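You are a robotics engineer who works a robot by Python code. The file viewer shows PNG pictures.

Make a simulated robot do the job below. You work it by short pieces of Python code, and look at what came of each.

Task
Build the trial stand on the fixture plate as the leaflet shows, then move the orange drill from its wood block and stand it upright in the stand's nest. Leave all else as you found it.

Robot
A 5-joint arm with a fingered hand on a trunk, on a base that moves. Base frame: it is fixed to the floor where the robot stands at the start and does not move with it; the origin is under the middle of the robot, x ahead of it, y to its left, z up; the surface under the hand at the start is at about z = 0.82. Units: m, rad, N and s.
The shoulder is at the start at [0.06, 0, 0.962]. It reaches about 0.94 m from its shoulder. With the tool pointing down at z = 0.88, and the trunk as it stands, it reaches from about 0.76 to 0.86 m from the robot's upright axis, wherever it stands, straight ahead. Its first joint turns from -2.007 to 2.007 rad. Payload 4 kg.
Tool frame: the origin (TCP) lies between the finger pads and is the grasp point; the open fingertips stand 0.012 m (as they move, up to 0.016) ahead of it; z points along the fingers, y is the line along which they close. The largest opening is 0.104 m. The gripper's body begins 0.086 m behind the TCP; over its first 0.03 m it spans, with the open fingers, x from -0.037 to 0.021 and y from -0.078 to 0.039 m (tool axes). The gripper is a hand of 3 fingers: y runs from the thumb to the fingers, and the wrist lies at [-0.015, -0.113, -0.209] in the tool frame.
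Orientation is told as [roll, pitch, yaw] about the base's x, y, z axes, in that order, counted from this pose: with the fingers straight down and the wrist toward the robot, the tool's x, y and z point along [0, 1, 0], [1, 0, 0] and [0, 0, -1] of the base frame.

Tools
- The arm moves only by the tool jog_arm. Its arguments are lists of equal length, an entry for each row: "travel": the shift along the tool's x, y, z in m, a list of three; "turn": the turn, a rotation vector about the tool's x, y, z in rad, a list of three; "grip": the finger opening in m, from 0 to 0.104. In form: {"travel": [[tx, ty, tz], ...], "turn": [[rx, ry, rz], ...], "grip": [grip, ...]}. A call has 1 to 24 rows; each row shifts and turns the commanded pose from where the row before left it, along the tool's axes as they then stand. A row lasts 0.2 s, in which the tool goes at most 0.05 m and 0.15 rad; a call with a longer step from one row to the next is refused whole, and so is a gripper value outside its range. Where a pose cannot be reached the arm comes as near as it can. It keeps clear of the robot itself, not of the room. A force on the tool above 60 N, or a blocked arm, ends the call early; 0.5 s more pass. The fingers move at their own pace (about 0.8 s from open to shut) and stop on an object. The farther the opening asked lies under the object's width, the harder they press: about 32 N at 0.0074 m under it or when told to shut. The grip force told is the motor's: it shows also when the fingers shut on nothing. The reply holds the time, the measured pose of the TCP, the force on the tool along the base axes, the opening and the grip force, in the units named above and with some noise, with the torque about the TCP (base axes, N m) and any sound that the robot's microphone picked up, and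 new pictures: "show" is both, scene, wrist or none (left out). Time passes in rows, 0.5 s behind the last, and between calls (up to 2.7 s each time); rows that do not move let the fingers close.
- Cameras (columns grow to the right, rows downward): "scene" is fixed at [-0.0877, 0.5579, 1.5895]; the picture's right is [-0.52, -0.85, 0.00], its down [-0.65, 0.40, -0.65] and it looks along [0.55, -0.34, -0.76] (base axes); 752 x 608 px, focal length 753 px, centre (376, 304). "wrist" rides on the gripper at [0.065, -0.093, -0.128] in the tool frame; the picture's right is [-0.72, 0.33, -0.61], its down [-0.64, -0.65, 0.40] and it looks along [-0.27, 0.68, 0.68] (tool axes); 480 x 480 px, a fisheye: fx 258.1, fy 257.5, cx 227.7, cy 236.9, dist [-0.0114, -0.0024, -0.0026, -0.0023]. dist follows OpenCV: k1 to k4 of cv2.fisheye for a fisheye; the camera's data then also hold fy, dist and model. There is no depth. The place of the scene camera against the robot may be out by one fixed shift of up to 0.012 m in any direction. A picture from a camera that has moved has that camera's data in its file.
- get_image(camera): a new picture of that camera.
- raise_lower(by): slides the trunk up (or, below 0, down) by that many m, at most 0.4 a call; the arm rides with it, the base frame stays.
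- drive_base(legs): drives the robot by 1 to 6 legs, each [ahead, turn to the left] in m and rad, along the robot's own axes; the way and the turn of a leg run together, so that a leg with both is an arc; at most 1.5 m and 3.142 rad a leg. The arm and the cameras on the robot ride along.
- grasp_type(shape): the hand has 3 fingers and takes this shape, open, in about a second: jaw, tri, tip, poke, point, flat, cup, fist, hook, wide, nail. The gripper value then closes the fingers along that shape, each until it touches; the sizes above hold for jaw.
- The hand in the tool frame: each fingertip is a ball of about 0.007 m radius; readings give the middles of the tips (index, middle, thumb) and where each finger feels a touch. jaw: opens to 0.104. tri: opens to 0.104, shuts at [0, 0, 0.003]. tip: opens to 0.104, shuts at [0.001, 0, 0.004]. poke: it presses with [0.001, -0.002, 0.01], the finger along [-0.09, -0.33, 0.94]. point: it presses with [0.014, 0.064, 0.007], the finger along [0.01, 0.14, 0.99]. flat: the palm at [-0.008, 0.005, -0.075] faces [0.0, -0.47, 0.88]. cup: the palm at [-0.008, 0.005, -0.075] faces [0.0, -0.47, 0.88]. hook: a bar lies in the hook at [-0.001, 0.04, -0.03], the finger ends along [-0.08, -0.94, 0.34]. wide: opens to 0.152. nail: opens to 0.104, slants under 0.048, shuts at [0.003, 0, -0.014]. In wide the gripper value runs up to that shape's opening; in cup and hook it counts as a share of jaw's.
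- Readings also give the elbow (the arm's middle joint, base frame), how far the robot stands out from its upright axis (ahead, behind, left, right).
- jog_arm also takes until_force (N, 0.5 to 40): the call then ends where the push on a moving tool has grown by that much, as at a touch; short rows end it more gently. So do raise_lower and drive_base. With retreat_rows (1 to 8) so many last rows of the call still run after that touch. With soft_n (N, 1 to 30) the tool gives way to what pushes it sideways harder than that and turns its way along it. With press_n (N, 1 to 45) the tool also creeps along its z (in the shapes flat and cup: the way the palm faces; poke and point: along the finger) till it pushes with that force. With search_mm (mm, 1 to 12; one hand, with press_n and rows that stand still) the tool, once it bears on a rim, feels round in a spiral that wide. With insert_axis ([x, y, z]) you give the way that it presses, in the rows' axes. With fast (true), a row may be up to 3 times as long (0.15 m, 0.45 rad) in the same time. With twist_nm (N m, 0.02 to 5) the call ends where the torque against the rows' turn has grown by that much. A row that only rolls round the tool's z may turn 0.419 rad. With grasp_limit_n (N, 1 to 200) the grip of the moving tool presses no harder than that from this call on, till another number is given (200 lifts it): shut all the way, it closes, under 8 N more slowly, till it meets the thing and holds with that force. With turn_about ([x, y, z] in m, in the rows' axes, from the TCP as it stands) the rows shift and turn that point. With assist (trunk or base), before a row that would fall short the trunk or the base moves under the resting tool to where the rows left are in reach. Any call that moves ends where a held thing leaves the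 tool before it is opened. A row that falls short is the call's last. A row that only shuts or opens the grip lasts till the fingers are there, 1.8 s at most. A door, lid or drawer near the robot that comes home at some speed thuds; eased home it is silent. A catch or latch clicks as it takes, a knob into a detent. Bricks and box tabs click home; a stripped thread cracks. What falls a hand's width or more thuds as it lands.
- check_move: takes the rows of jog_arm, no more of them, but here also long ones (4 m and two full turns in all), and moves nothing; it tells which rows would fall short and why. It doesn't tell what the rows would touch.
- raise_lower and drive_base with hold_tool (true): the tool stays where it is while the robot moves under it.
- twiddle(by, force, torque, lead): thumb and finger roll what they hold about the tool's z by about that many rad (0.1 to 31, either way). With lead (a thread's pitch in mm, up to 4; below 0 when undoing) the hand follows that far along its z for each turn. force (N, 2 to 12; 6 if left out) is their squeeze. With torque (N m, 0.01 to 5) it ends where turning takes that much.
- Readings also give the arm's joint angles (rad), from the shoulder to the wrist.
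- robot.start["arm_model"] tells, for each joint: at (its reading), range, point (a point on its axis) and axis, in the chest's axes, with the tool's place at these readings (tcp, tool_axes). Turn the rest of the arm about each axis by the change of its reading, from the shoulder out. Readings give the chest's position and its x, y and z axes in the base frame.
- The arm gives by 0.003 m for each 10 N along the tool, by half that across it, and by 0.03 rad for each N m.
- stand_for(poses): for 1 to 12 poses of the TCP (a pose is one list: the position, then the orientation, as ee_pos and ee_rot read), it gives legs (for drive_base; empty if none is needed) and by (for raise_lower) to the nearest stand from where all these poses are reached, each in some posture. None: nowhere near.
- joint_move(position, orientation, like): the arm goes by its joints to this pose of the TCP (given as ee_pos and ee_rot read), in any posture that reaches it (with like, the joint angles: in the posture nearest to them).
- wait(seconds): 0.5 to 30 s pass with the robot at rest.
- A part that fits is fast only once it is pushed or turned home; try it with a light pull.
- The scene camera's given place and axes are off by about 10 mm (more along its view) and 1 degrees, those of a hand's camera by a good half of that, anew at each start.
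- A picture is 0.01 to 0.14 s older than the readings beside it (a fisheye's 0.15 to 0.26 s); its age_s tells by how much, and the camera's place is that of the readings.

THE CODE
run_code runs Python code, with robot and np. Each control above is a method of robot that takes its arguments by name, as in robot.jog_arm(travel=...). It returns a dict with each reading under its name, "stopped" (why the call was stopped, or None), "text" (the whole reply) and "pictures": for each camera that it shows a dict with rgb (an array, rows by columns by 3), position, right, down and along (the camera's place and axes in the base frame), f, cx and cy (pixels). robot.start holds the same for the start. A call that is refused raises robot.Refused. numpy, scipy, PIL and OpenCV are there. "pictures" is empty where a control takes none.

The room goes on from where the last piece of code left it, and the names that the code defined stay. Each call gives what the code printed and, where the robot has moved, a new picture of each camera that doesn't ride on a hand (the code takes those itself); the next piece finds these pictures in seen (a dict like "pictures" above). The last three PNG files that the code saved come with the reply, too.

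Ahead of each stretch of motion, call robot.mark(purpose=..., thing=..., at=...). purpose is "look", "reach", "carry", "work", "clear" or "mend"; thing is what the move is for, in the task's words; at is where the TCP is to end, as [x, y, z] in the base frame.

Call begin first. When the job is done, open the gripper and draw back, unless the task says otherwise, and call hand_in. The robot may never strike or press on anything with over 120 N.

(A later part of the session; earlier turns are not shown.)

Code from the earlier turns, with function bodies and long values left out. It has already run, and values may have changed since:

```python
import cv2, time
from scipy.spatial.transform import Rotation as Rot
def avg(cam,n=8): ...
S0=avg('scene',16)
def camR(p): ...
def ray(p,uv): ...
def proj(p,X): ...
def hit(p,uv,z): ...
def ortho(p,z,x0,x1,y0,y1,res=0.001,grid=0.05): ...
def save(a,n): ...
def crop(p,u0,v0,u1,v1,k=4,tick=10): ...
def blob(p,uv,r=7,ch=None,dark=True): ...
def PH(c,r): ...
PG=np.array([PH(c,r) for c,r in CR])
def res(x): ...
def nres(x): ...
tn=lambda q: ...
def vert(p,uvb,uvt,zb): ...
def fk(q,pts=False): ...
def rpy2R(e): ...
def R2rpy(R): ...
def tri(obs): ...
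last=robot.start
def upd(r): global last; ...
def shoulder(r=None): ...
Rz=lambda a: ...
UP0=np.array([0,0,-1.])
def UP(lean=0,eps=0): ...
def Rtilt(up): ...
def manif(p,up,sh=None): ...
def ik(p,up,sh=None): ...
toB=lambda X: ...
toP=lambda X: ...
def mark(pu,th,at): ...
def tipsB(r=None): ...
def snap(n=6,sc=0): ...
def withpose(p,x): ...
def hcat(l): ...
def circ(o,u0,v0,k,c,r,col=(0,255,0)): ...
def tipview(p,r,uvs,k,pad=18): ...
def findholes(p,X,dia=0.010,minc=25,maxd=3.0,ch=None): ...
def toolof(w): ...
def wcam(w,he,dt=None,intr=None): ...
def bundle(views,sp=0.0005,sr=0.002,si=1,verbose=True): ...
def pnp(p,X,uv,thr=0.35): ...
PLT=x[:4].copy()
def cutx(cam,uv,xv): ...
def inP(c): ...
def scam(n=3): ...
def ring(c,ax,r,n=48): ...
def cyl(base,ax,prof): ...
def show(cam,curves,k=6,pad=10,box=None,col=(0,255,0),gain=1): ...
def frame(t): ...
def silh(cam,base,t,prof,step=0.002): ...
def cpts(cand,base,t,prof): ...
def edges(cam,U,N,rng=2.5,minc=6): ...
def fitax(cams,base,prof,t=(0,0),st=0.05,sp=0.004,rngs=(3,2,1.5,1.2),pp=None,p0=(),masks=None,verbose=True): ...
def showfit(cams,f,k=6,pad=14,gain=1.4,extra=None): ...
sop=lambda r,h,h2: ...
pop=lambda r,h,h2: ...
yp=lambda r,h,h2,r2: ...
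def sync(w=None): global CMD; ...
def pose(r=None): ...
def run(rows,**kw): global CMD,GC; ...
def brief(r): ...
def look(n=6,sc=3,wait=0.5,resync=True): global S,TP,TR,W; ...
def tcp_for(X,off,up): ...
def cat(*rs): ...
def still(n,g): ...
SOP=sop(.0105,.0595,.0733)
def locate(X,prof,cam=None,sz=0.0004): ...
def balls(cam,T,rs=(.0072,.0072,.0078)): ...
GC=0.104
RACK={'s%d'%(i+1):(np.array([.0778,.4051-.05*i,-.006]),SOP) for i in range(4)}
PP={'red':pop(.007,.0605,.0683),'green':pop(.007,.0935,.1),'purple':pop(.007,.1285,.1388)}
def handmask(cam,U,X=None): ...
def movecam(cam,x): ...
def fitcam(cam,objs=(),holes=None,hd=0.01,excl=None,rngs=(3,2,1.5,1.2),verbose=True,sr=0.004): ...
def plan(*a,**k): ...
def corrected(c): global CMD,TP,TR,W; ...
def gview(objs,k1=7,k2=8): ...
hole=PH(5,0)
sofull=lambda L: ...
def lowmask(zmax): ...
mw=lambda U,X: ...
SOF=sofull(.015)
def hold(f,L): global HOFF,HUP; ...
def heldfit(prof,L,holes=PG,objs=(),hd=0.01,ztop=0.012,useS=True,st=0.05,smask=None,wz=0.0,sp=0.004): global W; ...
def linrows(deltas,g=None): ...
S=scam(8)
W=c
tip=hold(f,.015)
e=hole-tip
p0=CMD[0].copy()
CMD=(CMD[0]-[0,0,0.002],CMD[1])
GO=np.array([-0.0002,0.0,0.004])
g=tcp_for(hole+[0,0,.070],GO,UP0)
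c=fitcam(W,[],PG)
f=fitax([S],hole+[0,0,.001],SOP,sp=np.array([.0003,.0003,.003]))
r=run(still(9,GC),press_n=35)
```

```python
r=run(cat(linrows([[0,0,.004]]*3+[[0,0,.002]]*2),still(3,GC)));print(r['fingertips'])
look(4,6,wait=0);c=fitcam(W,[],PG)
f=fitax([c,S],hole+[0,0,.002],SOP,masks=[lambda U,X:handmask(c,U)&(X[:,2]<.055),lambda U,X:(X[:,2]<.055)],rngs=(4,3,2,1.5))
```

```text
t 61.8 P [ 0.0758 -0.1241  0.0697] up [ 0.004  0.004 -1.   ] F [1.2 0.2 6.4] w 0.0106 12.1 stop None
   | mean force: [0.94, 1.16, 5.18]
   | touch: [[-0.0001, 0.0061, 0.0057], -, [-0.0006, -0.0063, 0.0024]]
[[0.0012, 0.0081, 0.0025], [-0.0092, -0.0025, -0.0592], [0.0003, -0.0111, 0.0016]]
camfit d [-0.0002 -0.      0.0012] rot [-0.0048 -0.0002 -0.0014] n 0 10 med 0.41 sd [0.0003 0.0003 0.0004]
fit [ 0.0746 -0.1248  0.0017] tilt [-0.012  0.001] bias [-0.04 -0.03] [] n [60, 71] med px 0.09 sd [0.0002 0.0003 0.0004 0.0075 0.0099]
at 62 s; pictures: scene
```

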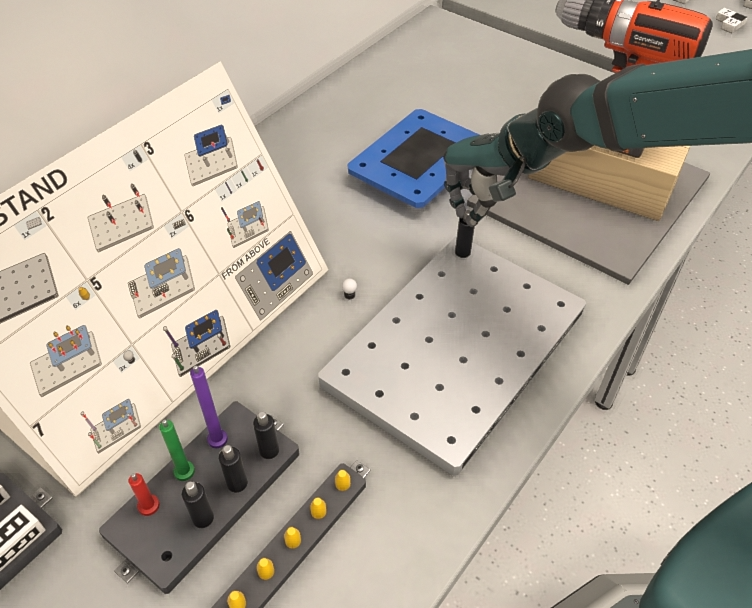

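```python
r=run(cat(linrows([[0,0,.0023]]*3),still(3,GC)));print(r['fingertips'])
look(4,6,wait=0);c=fitcam(W,[],PG)
f=fitax([c,S],hole+[0,0,.003],SOP,masks=[lambda U,X:handmask(c,U)&(X[:,2]<.055),lambda U,X:(X[:,2]<.055)],rngs=(4,3,2,1.5))
```

```text
t 63.1 P [ 0.0744 -0.1234  0.0726] up [ 0.001 -0.002 -1.   ] F [-0.4 -0.7 -0.9] w 0.0104 12.2 stop None
   | mean force: [0.83, -0.01, -0.61]
   | touch: [[-0.0003, 0.0045, 0.0041], -, [-0.0005, -0.0059, 0.0021]]
[[0.0012, 0.0081, 0.0025], [-0.0092, -0.0025, -0.0592], [0.0003, -0.0111, 0.0016]]
camfit d [ 0.     -0.0005  0.002 ] rot [-0.0025 -0.0001 -0.0008] n 0 10 med 0.51 sd [0.0003 0.0002 0.0003]
fit [ 0.0747 -0.1248  0.0045] tilt [-0.031  0.002] bias [-0.04 -0.04] [] n [59, 70] med px 0.07 sd [0.0002 0.0003 0.0004 0.0069 0.0095]
at 63 s; pictures: scene
```

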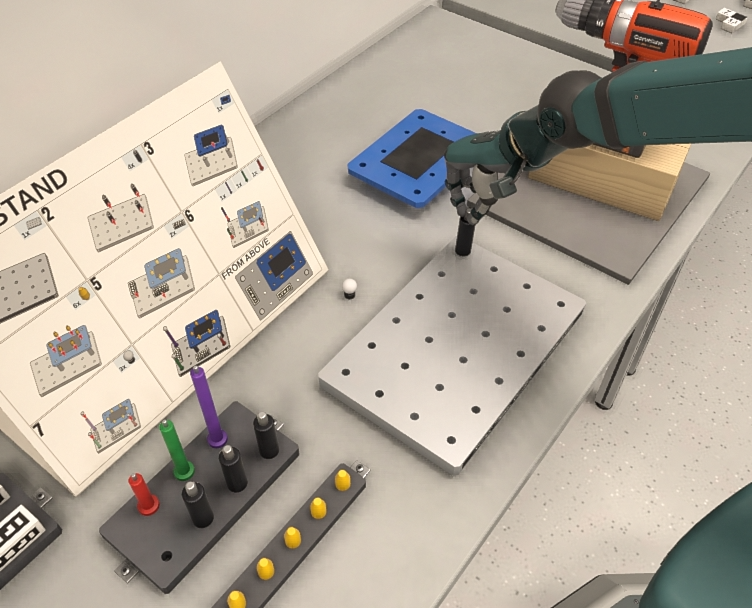

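```python
CMDOK=True
def look2(n=6,sc=3,wait=0.6,gain=0.7):
    """settled pictures; the commanded pose is drawn part way to the measured one"""
    global CMD
    old=CMD;look(n,sc,wait,resync=True);m=CMD
    d=m[0]-old[0];dr=Rot.from_matrix(m[1]@old[1].T).as_rotvec()
    CMD=(old[0]+gain*d,Rot.from_rotvec(gain*dr).as_matrix()@old[1]);print('servo resid mm',(d@Rz(PLT[3])*1e3).round(1),'rad',dr.round(3))
def hold(f,L):
    global HOFF,HUP
    p,R=toolof(W['raw']);ax=frame(f['t'])[:,2];HOFF=R.T@(toB(f['base']-L*ax)-p);HUP=R.T@Rz(PLT[3])@ax
    return f['base']-L*ax
def rawpt(c,X):
    """plate point as seen by corrected view c, expressed in the uncorrected pose's frame"""
    p,R=toolof(c['raw']);return toP(p+R@(c['TR'].T@(np.array(X)-c['TP'])))
GO=np.array([0.0,0.0,0.004])
def release(w=0.036):
    return run(cat(still(1,min(w,last['gripper_width']+0.008)),still(1,w)))
mark('carry','black standoff',CMD[0]-[0,0,.004])
run(linrows([[0.001,0,-.0025]]*2))
mark('clear','black standoff',CMD[0]+[0,0,.04])
run(still(1,0.034))
g=tcp_for(RACK['s2'][0]+[0,0,.051],GO,UP0)
mark('reach','black standoff',g)
p=CMD[0]
run(plan([p+[0,0,0.05],toB([0.01,0.1,0.125]),toB([0.01,0.30,0.115]),g+[-0.004,-0.004,0.05],g+[0,0,0.028]],vs=[0.15,0.22,0.22,0.15,0.06],blend=[0.025,0.1,0.05,0.015,0]))
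look2(6,6)
f=fitax([S],hole+[0,0,.001],SOP,sp=np.array([.0003,.0003,.003]))
c=fitcam(W,RACK.values());print('part in tool',c['TR'].T@(RACK['s2'][0]+[0,0,.051]-c['TP']))
W=c;save(gview([(RACK['s2'][0],(0,0),SOP),(RACK['red'][0],(0,0),PP['red'])],6,6),'c1.png')
```

```text
t 63.9 P [ 0.0756 -0.1241  0.0702] up [ 0.003 -0.001 -1.   ] F [ 0.6 -0.   2.2] w 0.0104 12.1 stop None
   | touch: [[-0.0004, 0.004, 0.0043], -, [-0.0013, -0.006, 0.0019]]
t 65.3 P [ 0.0762 -0.1226  0.0677] up [ 0.004 -0.002 -1.   ] F [-0.  -0.3 -0.6] w 0.0347 0.0 stop None
   | mean force: [-0.02, -0.04, 1.04]
t 69.3 P [0.0755 0.3564 0.0816] up [ 0.     0.003 -1.   ] F [-0.3 -0.1  0.6] w 0.0345 0.1 stop None
servo resid mm [-2.2  1.1  4.7] rad [ 0.003 -0.002  0.001]
fit [ 0.075 -0.125  0.001] tilt [-0.02   0.031] bias [-0.] [] n [53] med px 0.12 sd [0.0003 0.0003 0.0022 0.0213 0.0393]
camfit d [ 0.0006 -0.0014 -0.    ] rot [-0.0031 -0.0008 -0.0015] n 487 0 med 0.43 sd [0.0002 0.0001 0.0002]
part in tool [-0.0006  0.0014  0.0367]
at 70 s; pictures: scene, c1.png
```

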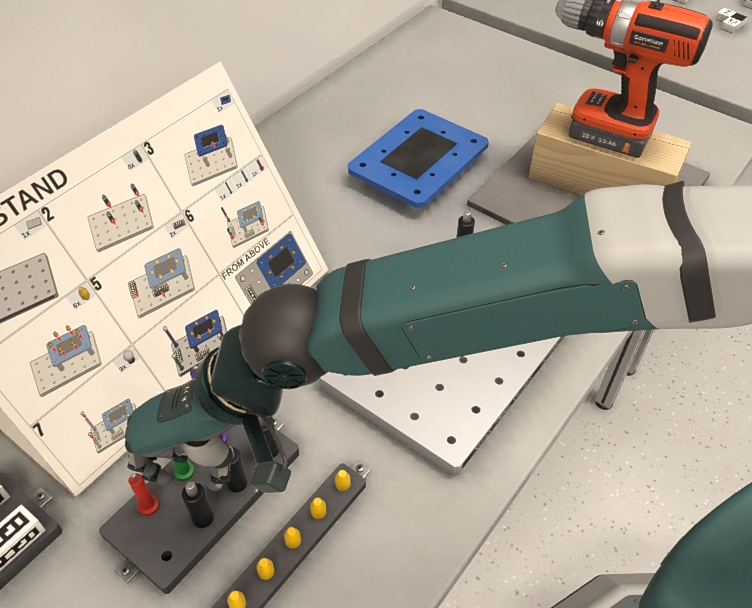

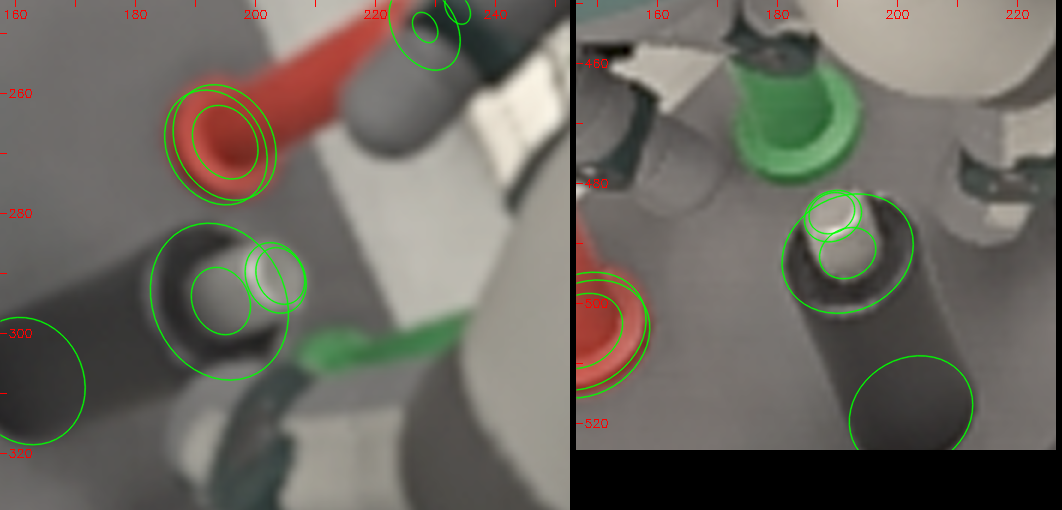

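```python
import re,ast
def cmtips(tr):
    t=robot.check_move(travel=[list(tr)],turn=[[0,0,0]],grip=[GC])['text']
    m=re.search(r'as now bent \(base frame\): (\[\[.*?\]\])',t)
    return (np.array(ast.literal_eval(m.group(1))) if m else None),t
print(cmtips([0,0,0]),tipsB(),CMD[0],toolof(W['raw'])[0]);print(cmtips([0.5,0,0]));print(cmtips([0,0,-0.2]))
```

```text
(array([[0.32 , 0.553, 0.922],
       [0.312, 0.524, 0.972],
       [0.292, 0.513, 0.921]]), 'every row is in reach\nfingertips at the last pose, as now bent (base frame): [[0.32, 0.553, 0.922], [0.312, 0.524, 0.972], [0.292, 0.513, 0.921]]') [[0.3207 0.5532 0.9214]
 [0.3112 0.525  0.9732]
 [0.2922 0.5128 0.921 ]] [0.3068 0.5346 0.9248] [0.3061 0.5347 0.9262]
(array([[-0.086,  0.844,  0.925],
       [-0.095,  0.816,  0.975],
       [-0.115,  0.804,  0.924]]), "would fall short: row 1 (row 1: the arm can't take that pose from this posture; short by 0.452 m and 0.035 rad; no clear posture reaches the last pose from here; with assist the robot looks for a place from which the rows are in reach)\nfingertips at the last pose, as now bent (base frame): [[-0.086, 0.844, 0.925], [-0.095, 0.816, 0.975], [-0.115, 0.804, 0.924]]")
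(array([[0.321, 0.552, 1.122],
       [0.312, 0.523, 1.172],
       [0.293, 0.512, 1.121]]), 'every row is in reach\nfingertips at the last pose, as now bent (base frame): [[0.321, 0.552, 1.122], [0.312, 0.523, 1.172], [0.293, 0.512, 1.121]]')
at 70 s; pictures: scene
```

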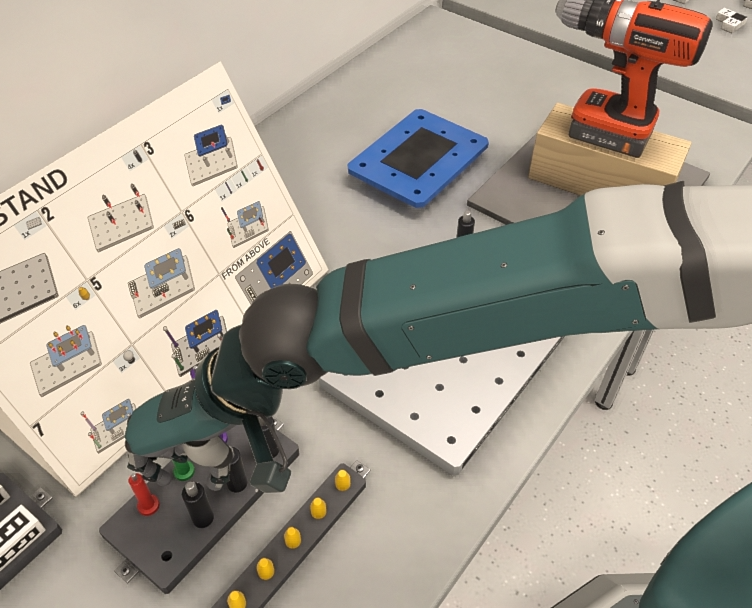

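```python
def cmq(tr=(0,0,0),tu=(0,0,0)):
    t=robot.check_move(travel=[list(tr)],turn=[list(tu)],grip=[GC])['text']
    return np.array(ast.literal_eval(re.search(r'\(base frame\): (\[\[.*?\]\])',t).group(1)))
def truecmd():
    T0=cmq();p=(T0+cmq(tu=(np.pi,0,0))+cmq(tu=(0,np.pi,0))+cmq(tu=(0,0,np.pi))).mean(0)/4
    ex=(cmq((2,0,0))-T0).mean(0)/2;ey=(cmq((0,2,0))-T0).mean(0)/2
    u,s_,v=np.linalg.svd(np.stack([ex,ey,np.cross(ex,ey)],1));return p,u@v
t=time.time();pc,Rc=truecmd();print(time.time()-t)
pm,Rm=toolof(W['raw']);print('meas-cmd',((pm-pc)@Rz(PLT[3])*1e3).round(1),Rot.from_matrix(Rc.T@Rm).as_rotvec(),'off manifold',Rot.from_matrix(Rc.T@manif(pc,Rc.T@[0,0,1])).as_rotvec())
BIAS=[];
def look2(n=6,sc=3,wait=0.6,gain=0.7):
    global CMD
    look(n,sc,wait,resync=False);pm,Rm=toolof(W['raw']);pc,Rc=truecmd();d=Rc.T@(pm-pc);BIAS.append(d);mb=np.median(BIAS,0)
    CMD=(pc+Rc@(gain*d+(1-gain)*mb),Rc);print('servo resid (tool) mm',(d*1e3).round(1),'rad',Rot.from_matrix(Rc.T@Rm).as_rotvec().round(3))
def sync(w=None):
    global CMD
    pc,Rc=truecmd();CMD=(pc+Rc@np.median(BIAS,0),Rc);return CMD
BIAS.append(Rc.T@(pm-pc));CMD=(pm,Rc)
def descend_grip(c,X,up=UP0,go=None,lim=10,pre=None,v=0.06,via=None):
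    g=tcp_for(rawpt(c,X),GO if go is None else go,up)
    rows=plan([(g*np.array([1,1,0])+np.array([0,0,1])*(0.55*CMD[0][2]+0.45*g[2])),g],ups=up,v=v,blend=0.008)
    run(cat(rows,still(1,GC)))
    r=run(cat(still(1,pre),still(1,0.0)) if pre else still(1,0.0),grasp_limit_n=lim);print(r['fingertips']);return r
r=descend_grip(c,RACK['s2'][0]+[0,0,.051],pre=0.027)
```

```text
Traceback (most recent call last):
  File "code52", line 9, in <module>
    t=time.time();pc,Rc=truecmd();print(time.time()-t)
                        ~~~~~~~^^
  File "code52", line 7, in truecmd
    ex=(cmq((2,0,0))-T0).mean(0)/2;ey=(cmq((0,2,0))-T0).mean(0)/2
        ~~~^^^^^^^^^
  File "code52", line 3, in cmq
    t=robot.check_move(travel=[list(tr)],turn=[list(tu)],grip=[GC])['text']
      ~~~~~~~~~~~~~~~~^^^^^^^^^^^^^^^^^^^^^^^^^^^^^^^^^^^^^^^^^^^^^
Refused: 2 is not a number from -1.5 to 1.5
at 70 s; pictures: scene
```

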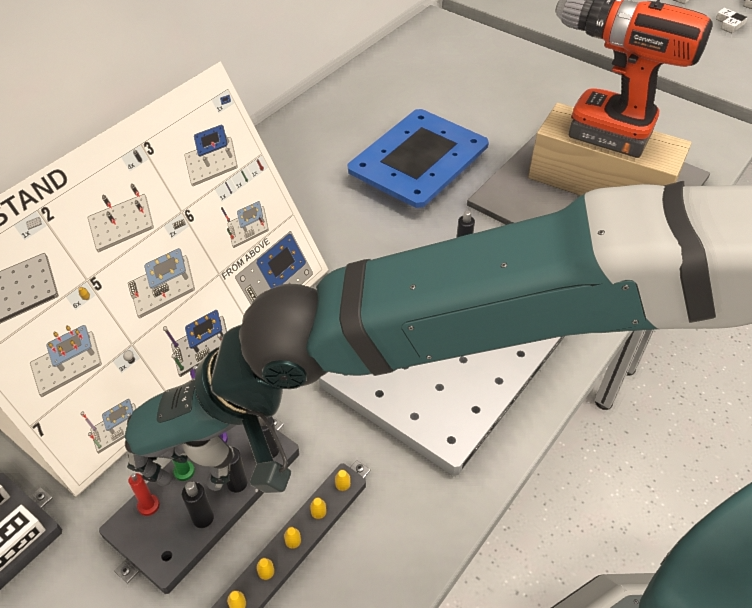

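```python
def truecmd():
    T0=cmq();p=(T0+cmq(tu=(np.pi,0,0))+cmq(tu=(0,np.pi,0))+cmq(tu=(0,0,np.pi))).mean(0)/4
    ex=(cmq((1.,0,0))-T0).mean(0);ey=(cmq((0,-1.,0))-T0).mean(0)*-1
    u,s_,v=np.linalg.svd(np.stack([ex,ey,np.cross(ex,ey)],1));return p,u@v
t=time.time();pc,Rc=truecmd();print(time.time()-t)
pm,Rm=toolof(W['raw']);print('meas-cmd',((pm-pc)@Rz(PLT[3])*1e3).round(1),Rot.from_matrix(Rc.T@Rm).as_rotvec(),'off manifold',Rot.from_matrix(Rc.T@manif(pc,Rc.T@[0,0,1])).as_rotvec())
BIAS=[];
def look2(n=6,sc=3,wait=0.6,gain=0.7):
    global CMD
    look(n,sc,wait,resync=False);pm,Rm=toolof(W['raw']);pc,Rc=truecmd();d=Rc.T@(pm-pc);BIAS.append(d);mb=np.median(BIAS,0)
    CMD=(pc+Rc@(gain*d+(1-gain)*mb),Rc);print('servo resid (tool) mm',(d*1e3).round(1),'rad',Rot.from_matrix(Rc.T@Rm).as_rotvec().round(3))
def sync(w=None):
    global CMD
    pc,Rc=truecmd();CMD=(pc+Rc@np.median(BIAS,0),Rc);return CMD
BIAS.append(Rc.T@(pm-pc));CMD=(pm,Rc)
def descend_grip(c,X,up=UP0,go=None,lim=10,pre=None,v=0.06,via=None):
    g=tcp_for(rawpt(c,X),GO if go is None else go,up)
    rows=plan([(g*np.array([1,1,0])+np.array([0,0,1])*(0.55*CMD[0][2]+0.45*g[2])),g],ups=up,v=v,blend=0.008)
    run(cat(rows,still(1,GC)))
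    r=run(cat(still(1,pre),still(1,0.0)) if pre else still(1,0.0),grasp_limit_n=lim);print(r['fingertips']);return r
```

```text
3.29986310005188
meas-cmd [0.3 1.7 1.7] [-0.0024 -0.0053  0.0032] off manifold [-0.0001 -0.      0.0115]
at 70 s; pictures: scene
```

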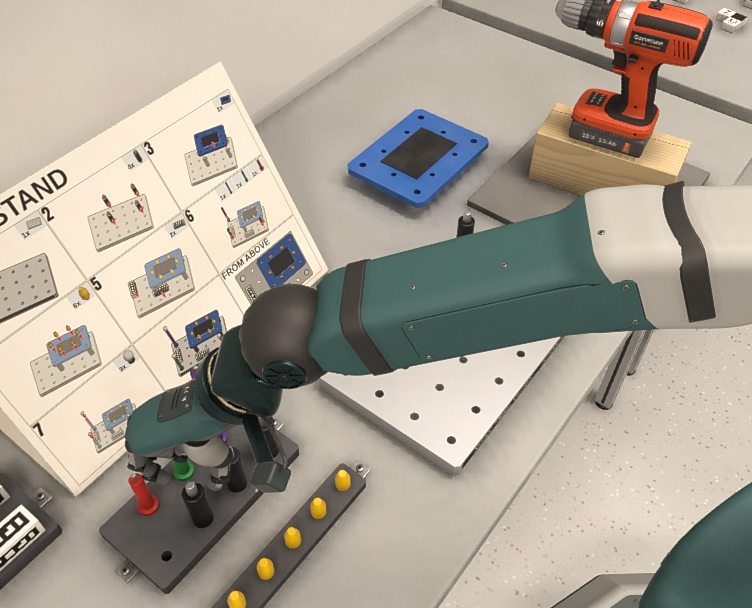

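```python
r=descend_grip(c,RACK['s2'][0]+[0,0,.051],pre=0.027)
look2(6,3,wait=0);c=fitcam(W,[v for k,v in RACK.items() if k!='s2'])
f=fitax([c,S],RACK['s2'][0],SOP,masks=[lambda U,X:handmask(c,U)&(X[:,2]<.05),lambda U,X:(X[:,2]<.036)|(X[:,2]>.06)])
print('part in tool',c['TR'].T@(f['base']+frame(f['t'])[:,2]*.051-c['TP']))
W=c;save(gview([(f['base'],f['t'],SOP)],6,6),'c1.png')
```

```text
t 71.1 P [0.0781 0.3545 0.0468] up [-0.     0.002 -1.   ] F [-0.8 -0.1  0.8] w 0.0345 0.0 stop None
t 73.0 P [0.0781 0.3545 0.0467] up [-0.     0.002 -1.   ] F [-0.4 -0.5  0.4] w 0.0162 9.8 stop None
   | mean force: [0.02, 0.18, 0.1]
   | touch: [[0.0007, 0.0106, 0.0038], -, [0.0011, -0.0107, 0.0021]]
[[0.0004, 0.0147, 0.0041], [-0.0093, -0.0042, -0.0515], [-0.0003, -0.0159, 0.0029]]
servo resid (tool) mm [-0.9  0.8  0.9] rad [-0.001 -0.     0.002]
camfit d [ 0.0004 -0.0004  0.0016] rot [-0.002   0.0002 -0.001 ] n 366 0 med 0.50 sd [0.0001 0.0001 0.0002]
fit [ 0.0773  0.3552 -0.0058] tilt [0.008 0.003] bias [-0.08 -0.04] [] n [46, 59] med px 0.09 sd [0.0003 0.0001 0.0005 0.0064 0.0035]
part in tool [ 0.0014 -0.      0.003 ]
at 73 s; pictures: scene, c1.png
```

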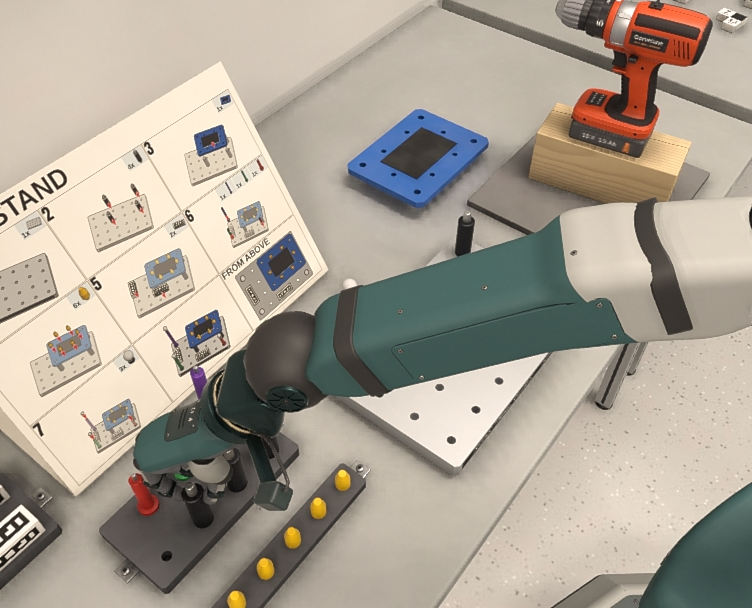

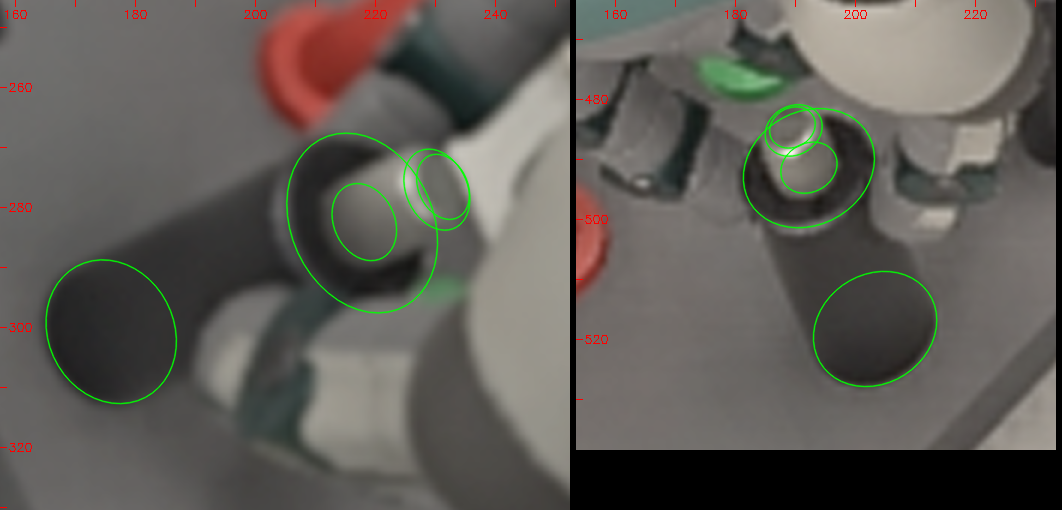

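```python
def holdraw(c,f,L):
    global HOFF,HUP
    ax=frame(f['t'])[:,2];HOFF=c['TR'].T@(f['base']-L*ax-c['TP']);HUP=c['TR'].T@ax
def carry(name,dest,vias,hov=0.006,lift=0.022,vs=None,bl=None,up=None):
    up=HUP if up is None else up
    g=tcp_for(dest+[0,0,hov],HOFF,up);mark('carry',name,g-[0,0,hov+0.01]);p=CMD[0];u0=CMD[1].T@[0,0,1]
    wps=[p+[0,0,lift]]+[toB(v) for v in vias]+[g+[0,0,0.02],g];n=len(vias)
    rows=plan(wps,ups=[u0]+[up]*(n+2),vs=vs or [0.05]+[0.15]+[0.22]*(n-1)+[0.2,0.06],blend=bl or [0.004]+[0.04]*n+[0.015,0])
    t=robot.check_move(**{k:v[:24] for k,v in rows.items()})['text'].split('\n')[0]
    if 'every row' not in t: raise Exception(t)
    return run(rows)
def insert(f,L,hole,depth,force=4,over=0.003):
    tip=hold(f,L);g=tcp_for(hole+[0,0,0.002],HOFF,CMD[1].T@[0,0,1]);d=toP(g)-toP(CMD[0]);z0=toP(CMD[0])[2]
    D=depth+0.002+over;n=int(np.ceil(D/0.004))
    r=run(linrows([[d[0],d[1],d[2]*.6],[0,0,d[2]*.4]]+[[0,0,-D/n]]*n),until_force=force)
    pm,Rm=toolof(robot.get_image(camera='wrist')['pictures']['wrist']);tz=toP(pm+Rm@HOFF)-hole
    print('tip now at',tz,'wanted depth',-depth);return tz[2]<-depth+0.002
holdraw(c,f,.015);del RACK['s2']
hole=PH(5,2)
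carry('black standoff',hole,[[0.05,0.34,0.105],[0.0,0.27,0.11]],lift=0.024)
look2(6,3);f=heldfit(SOF,.015)
save(showfit(f['cams'],f,6,12,extra=[ring(hole,[0,0,1],.005)]),'c1.png')
```

```text
t 75.1 P [0.0015 0.2569 0.1122] up [-0.003  0.018 -1.   ] F [ 0.7 -1.3 -0.2] w 0.0 5.1 stop stopped in row 8: the held thing left the tool; the commanded pose is now the measured one
   | stopped in row 8: the held thing left the tool; the commanded pose is now the measured one
servo resid (tool) mm [ 0.   0.8 -1.6] rad [-0.001 -0.001  0.002]
camfit d [ 0.0012 -0.0007 -0.0002] rot [ 0.0013 -0.0011  0.0002] n 0 12 med 0.22 sd [0.0003 0.0002 0.0005]
fit [0.0067 0.2554 0.057 ] tilt [-0.056 -0.03 ] bias [0.02 0.05] [] n [10, 23] med px 0.18 sd [0.001  0.0004 0.0017 0.0289 0.0151]
tip [0.0075 0.2559 0.042 ] in tool [-0.0025  0.002   0.0551] [-0.001 -0.045 -0.999]
at 77 s; pictures: scene
```

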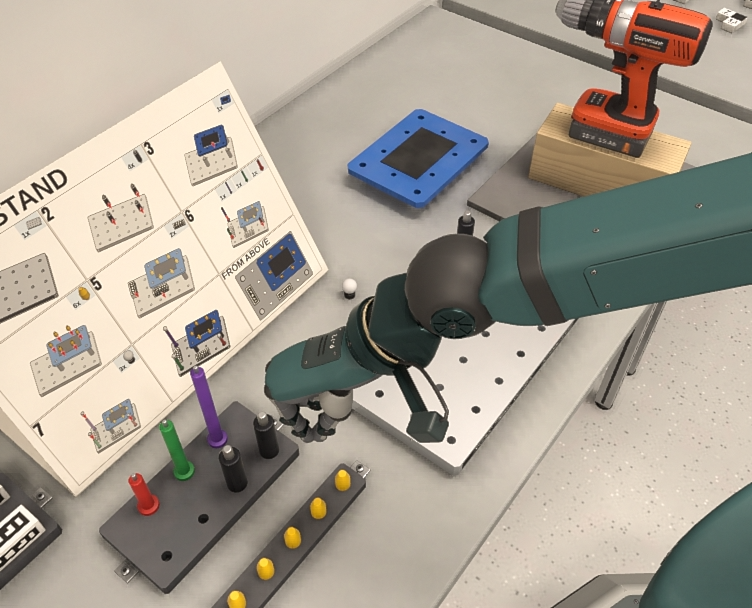

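```python
print(r['text'] if False else last['text'])
save(crop(W,0,0,480,480,2,20),'w1.png');save(crop(S,0,330,560,608,2,20),'c1.png')
```

```text
time_s: 76.7
ee_pos: [0.2715, 0.4164, 0.9549]
ee_rot: [-0.001, -0.018, 0.868]
wrist_force: [0.3, -1.0, -0.1]
mean force: [-0.27, -0.12, -0.1]
ft_torque: [-0.02, 0.05, 0.0]
gripper_width: 0.0
grip_force: 9.6
shape: tip
fingertips: [[0.0035, 0.004, 0.0043], [-0.0082, -0.0017, -0.0596], [0.0, -0.0047, 0.0031]]
joint angles: [-0.871, 0.134, 0.0, 1.916, 0.0, 0.428, -0.002]
elbow: [-0.0065, 0.0635, 1.2917]
trunk travel left (down, up): [-0.475, 0.515]
robot x, y, heading: [-0.1191, -0.0015, -0.003]
stands out: [0.433, 0.286, 0.458, 0.326]
chest position: [-0.1211, 0.0021, 0.9613]
chest axes: [[1.0, -0.0027, 0.0], [0.0027, 1.0, -0.0002], [0.0, 0.0002, 1.0]]
at 77 s; pictures: w1.png, c1.png
```

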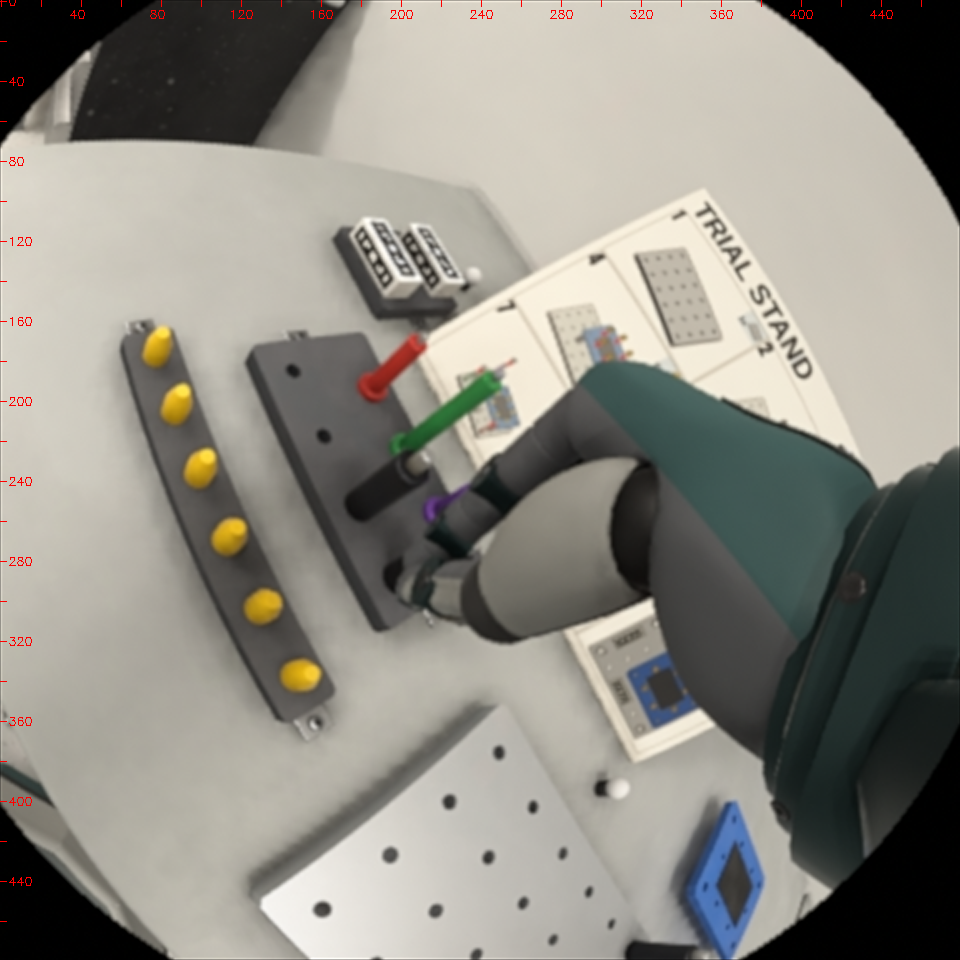

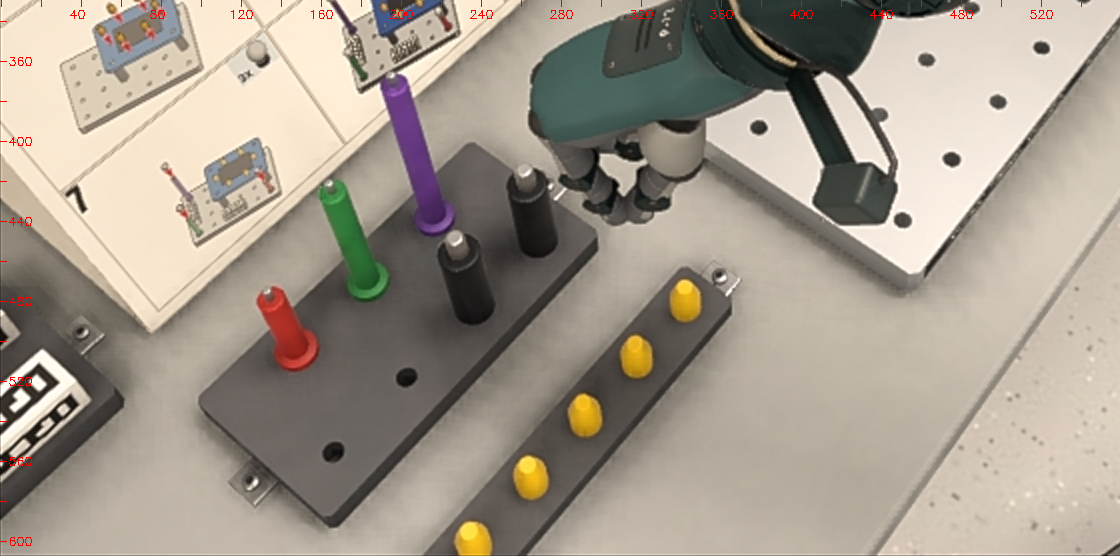

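```python
r=upd(robot.wait(seconds=2));brief(r)
look(8,6,wait=0,resync=False)
d=np.abs(S['rgbf']-S0['rgbf']).max(2)
save(np.hstack([S['rgb'],np.clip(d*3,0,255).astype(np.uint8)[...,None].repeat(3,2)]),'c1.png')
save(hcat([crop((255*(W['rgb']/255.)**.7).astype(np.uint8),0,0,200,140,4,20),crop(W,0,330,140,480,4,20)]),'w1.png')
```

```text
t 78.7 P [0.0015 0.2569 0.1122] up [-0.003  0.018 -1.   ] F [-0.7  0.2 -0.4] w 0.0 10.5 stop None
   | mean force: [-0.18, -0.07, 0.21]
at 79 s; pictures: scene, c1.png, w1.png
```

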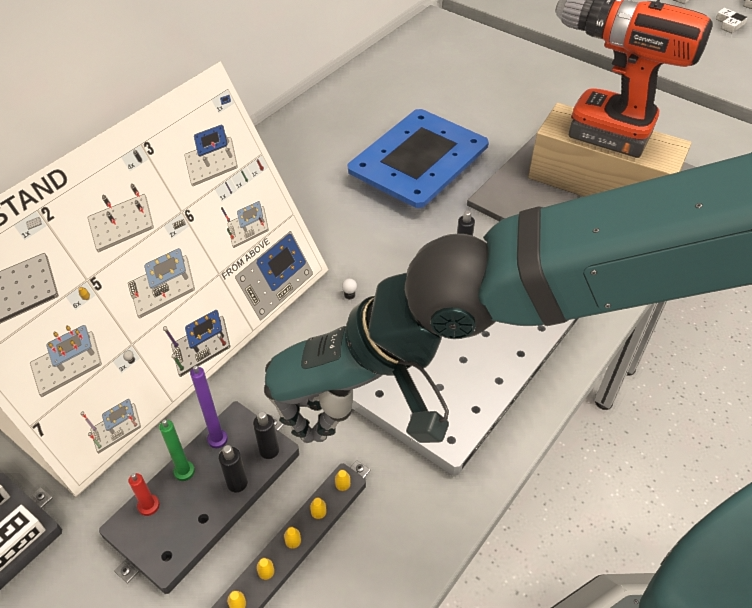

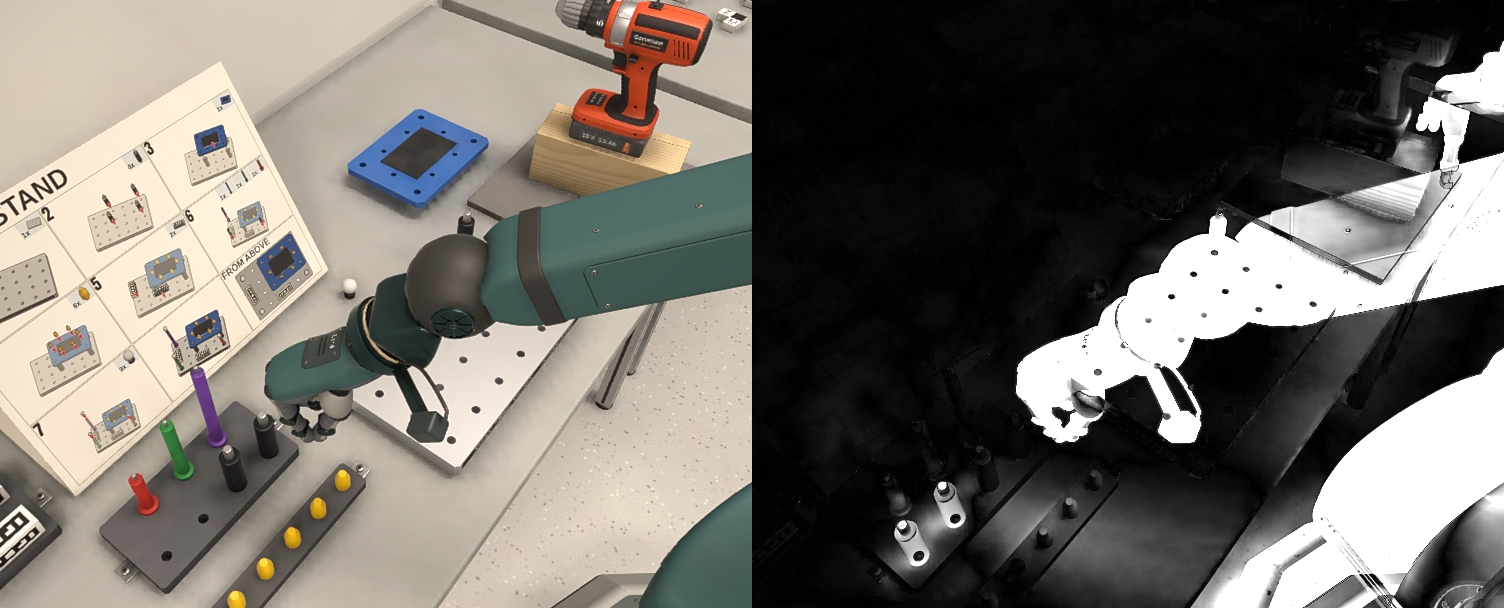

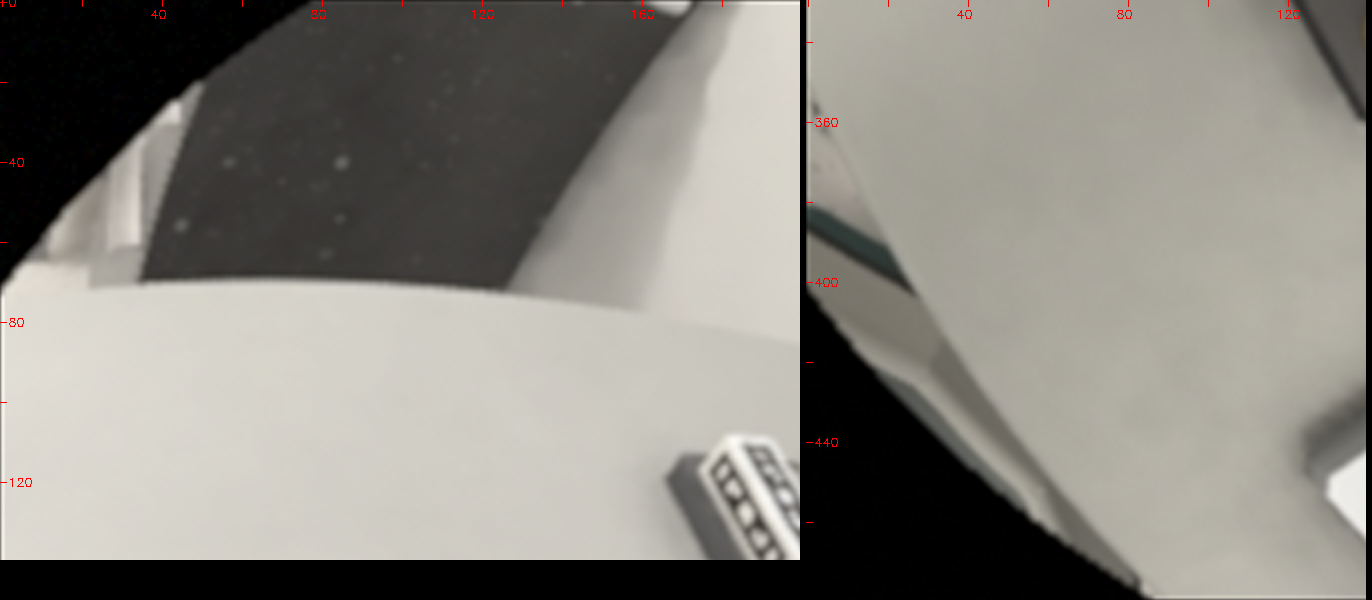

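```python
print(hit(W,[(2,357)],-0.835), hit(W,[(35,69),(126,71),(52,20)],-0.1))
sync()
t=toB([-0.25,0.40,0.16]);print(ik(t,UP0))
mark('mend','black standoff',t)
rows=plan([t],ups=UP0,grip=0.04,v=0.2);print(robot.check_move(**rows)['text'].split('\n')[0]);run(rows)
look2(10,4)
save(crop(W,0,0,480,480,2,20),'w1.png')
```

```text
[[-0.3031  0.3192 -0.835 ]] [[-0.0211  0.8155 -0.1   ]
 [ 0.2294  0.8209 -0.1   ]
 [ 0.0343  1.1368 -0.1   ]]
{'D': np.float64(0.43), 'upper': np.float64(89.5), 'ok': True}
every row is in reach
t 81.3 P [-0.2481  0.402   0.1587] up [ 0.004 -0.003 -1.   ] F [ 0.6  0.2 -0.5] w 0.0401 0.1 stop None
servo resid (tool) mm [0.3 3.3 0.4] rad [0.003 0.003 0.001]
at 82 s; pictures: scene, w1.png
```

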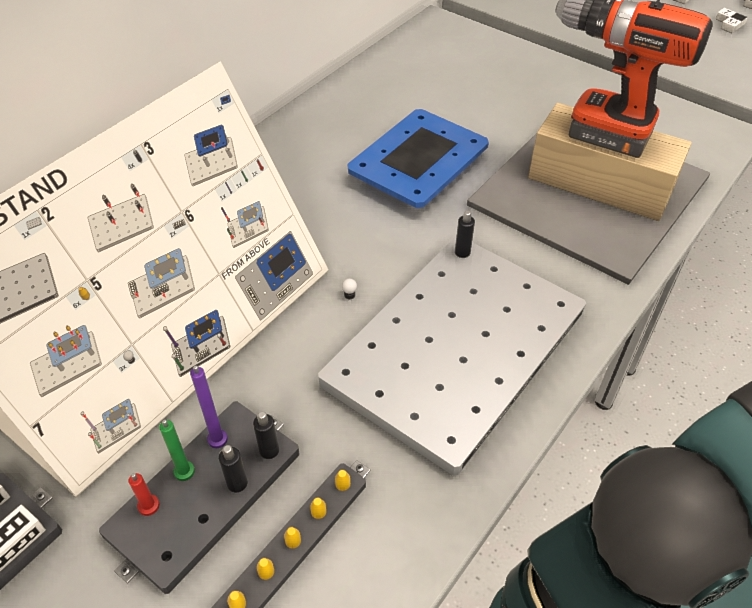

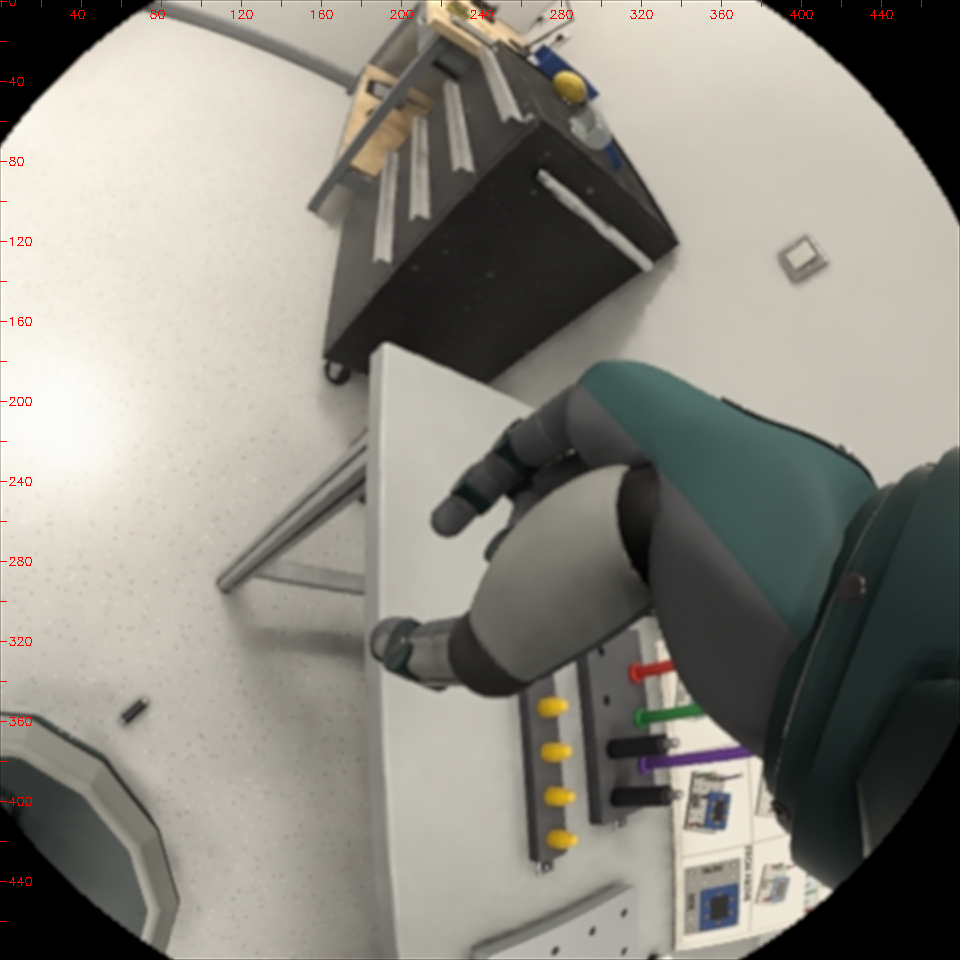

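```python
ZF=-PLT[2]
save(crop(W,50,340,90,372,16),'c1.png')
print('ends',hit(W,[(61.2,361),(73.3,350)],ZF+.0105))
print('leg',hit(W,[(111,292)],ZF),'caster',hit(W,[(168,190)],ZF),'bench leg',hit(W,[(156,105)],ZF))
print('brace',hit(W,[(128,286),(181,292)],ZF+.15))
print('base outline',hit(W,[(17,356),(53,379),(80,413),(89,450)],ZF+.1), 'axis',toP([-0.12,0,0]))
print('edge',hit(W,[(191,172),(188,250),(193,420)],-.02),hit(W,[(184.5,178),(182,250),(186,420)],-.05))
```

```text
ends [[-0.3021  0.3107 -0.834 ]
 [-0.2514  0.3649 -0.834 ]]
leg [[-0.0984  0.6482 -0.8445]] caster [[ 0.1568  1.3205 -0.8445]] bench leg [[-0.0389  2.1049 -0.8445]]
brace [[-0.0621  0.6473 -0.6945]
 [ 0.1861  0.6624 -0.6945]]
base outline [[-0.4837  0.299  -0.7445]
 [-0.3378  0.2389 -0.7445]
 [-0.2362  0.1149 -0.7445]
 [-0.2159 -0.047  -0.7445]] axis [-0.5105  0.0043 -0.8445]
edge [[-0.166   0.6816 -0.02  ]
 [-0.1676  0.5197 -0.02  ]
 [-0.1661  0.2655 -0.02  ]] [[-0.1629  0.6897 -0.05  ]
 [-0.1619  0.5328 -0.05  ]
 [-0.1604  0.2589 -0.05  ]]
at 82 s; pictures: c1.png
```

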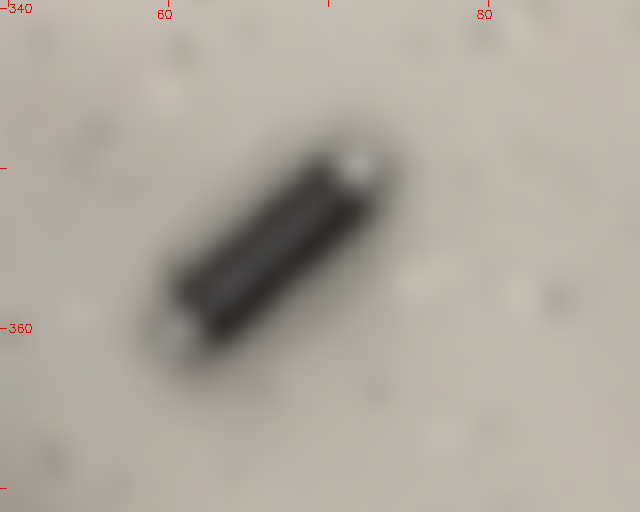

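```python
o=ortho(W,ZF,-1.8,0.4,-0.6,1.9,0.003,0.2)
def px(X,x1=0.4,y1=1.9,res=.003):return (int((y1-X[1])/res),int((x1-X[0])/res))
FL=np.array([-0.2765,0.338,ZF+.0105])
for b in[(-0.51,0.004),(-0.70,0.35),(-0.60,0.86)]:cv2.circle(o,px(b),int(.326/.003),(0,160,0),1)
save(o,'c1.png')
print(last['robot x, y, heading'],last['chest position'],last['stands out'])
```

```text
[-0.1191, -0.0015, -0.003] [-0.1212, 0.002, 0.9613] [0.286, 0.286, 0.515, 0.326]
at 82 s; pictures: c1.png
```

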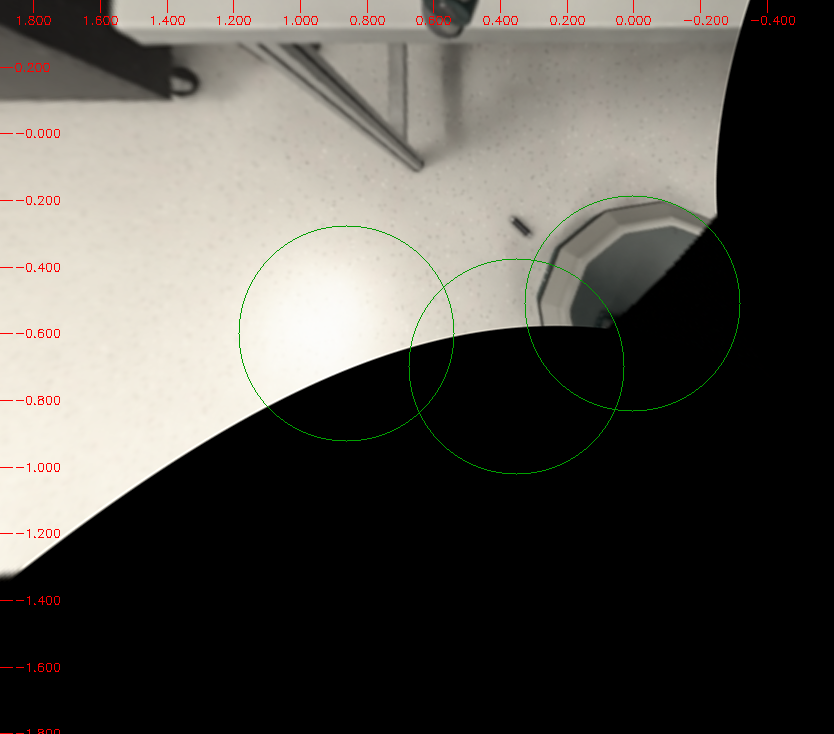

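```python
def basepose(r=None):
    r=r or last;a=np.array(r['chest axes'])[0];p=toP(r['chest position']);return np.array([p[0],p[1],np.arctan2(a[1],a[0])-PLT[3]])
def simlegs(b,legs,n=20):
    b=np.array(b,float);out=[b.copy()]
    for d,t in legs:
        for i in range(n):
            b[2]+=t/n/2;b[:2]+=d/n*np.array([np.cos(b[2]),np.sin(b[2])]);b[2]+=t/n/2;out.append(b.copy())
    return np.array(out)
def drive(legs,**kw):
    r=upd(robot.drive_base(legs=[[float(a),float(b)] for a,b in legs],**kw));sync();brief(r);b=basepose();print('base',b[:2],np.degrees(b[2]).round(1),'shoulder',toP(shoulder()));return r
b=basepose();print(b)
legs=[[0,np.radians(-37)-b[2]],[-0.58*np.radians(103),np.radians(-103)]]
P=simlegs(b,legs);print(P[-1],np.linalg.norm(P[:,:2]-FL[:2],axis=1).min(),P[:,0].min())
mark('mend','black standoff',toB(FL))
r=drive(legs)
look2(8,0)
save(crop(W,0,0,480,480,2,20),'w1.png')
```

```text
[-0.511   0.0066 -0.36  ]
[-0.5347  0.9144 -2.4435] 0.40540458460260126 -0.7417830170356716
t 88.6 P [-0.3148  0.4755  0.1591] up [ 0.003 -0.003 -1.   ] F [-0.9 -0.   0.7] w 0.0401 0.0 stop None
   | cut short: leg 2
base [-0.5227  0.9019] -141.5 shoulder [-0.5696  0.8645  0.1169]
servo resid (tool) mm [ 0.5  0.4 -1.6] rad [-0.002 -0.001  0.   ]
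at 89 s; pictures: scene, w1.png
```

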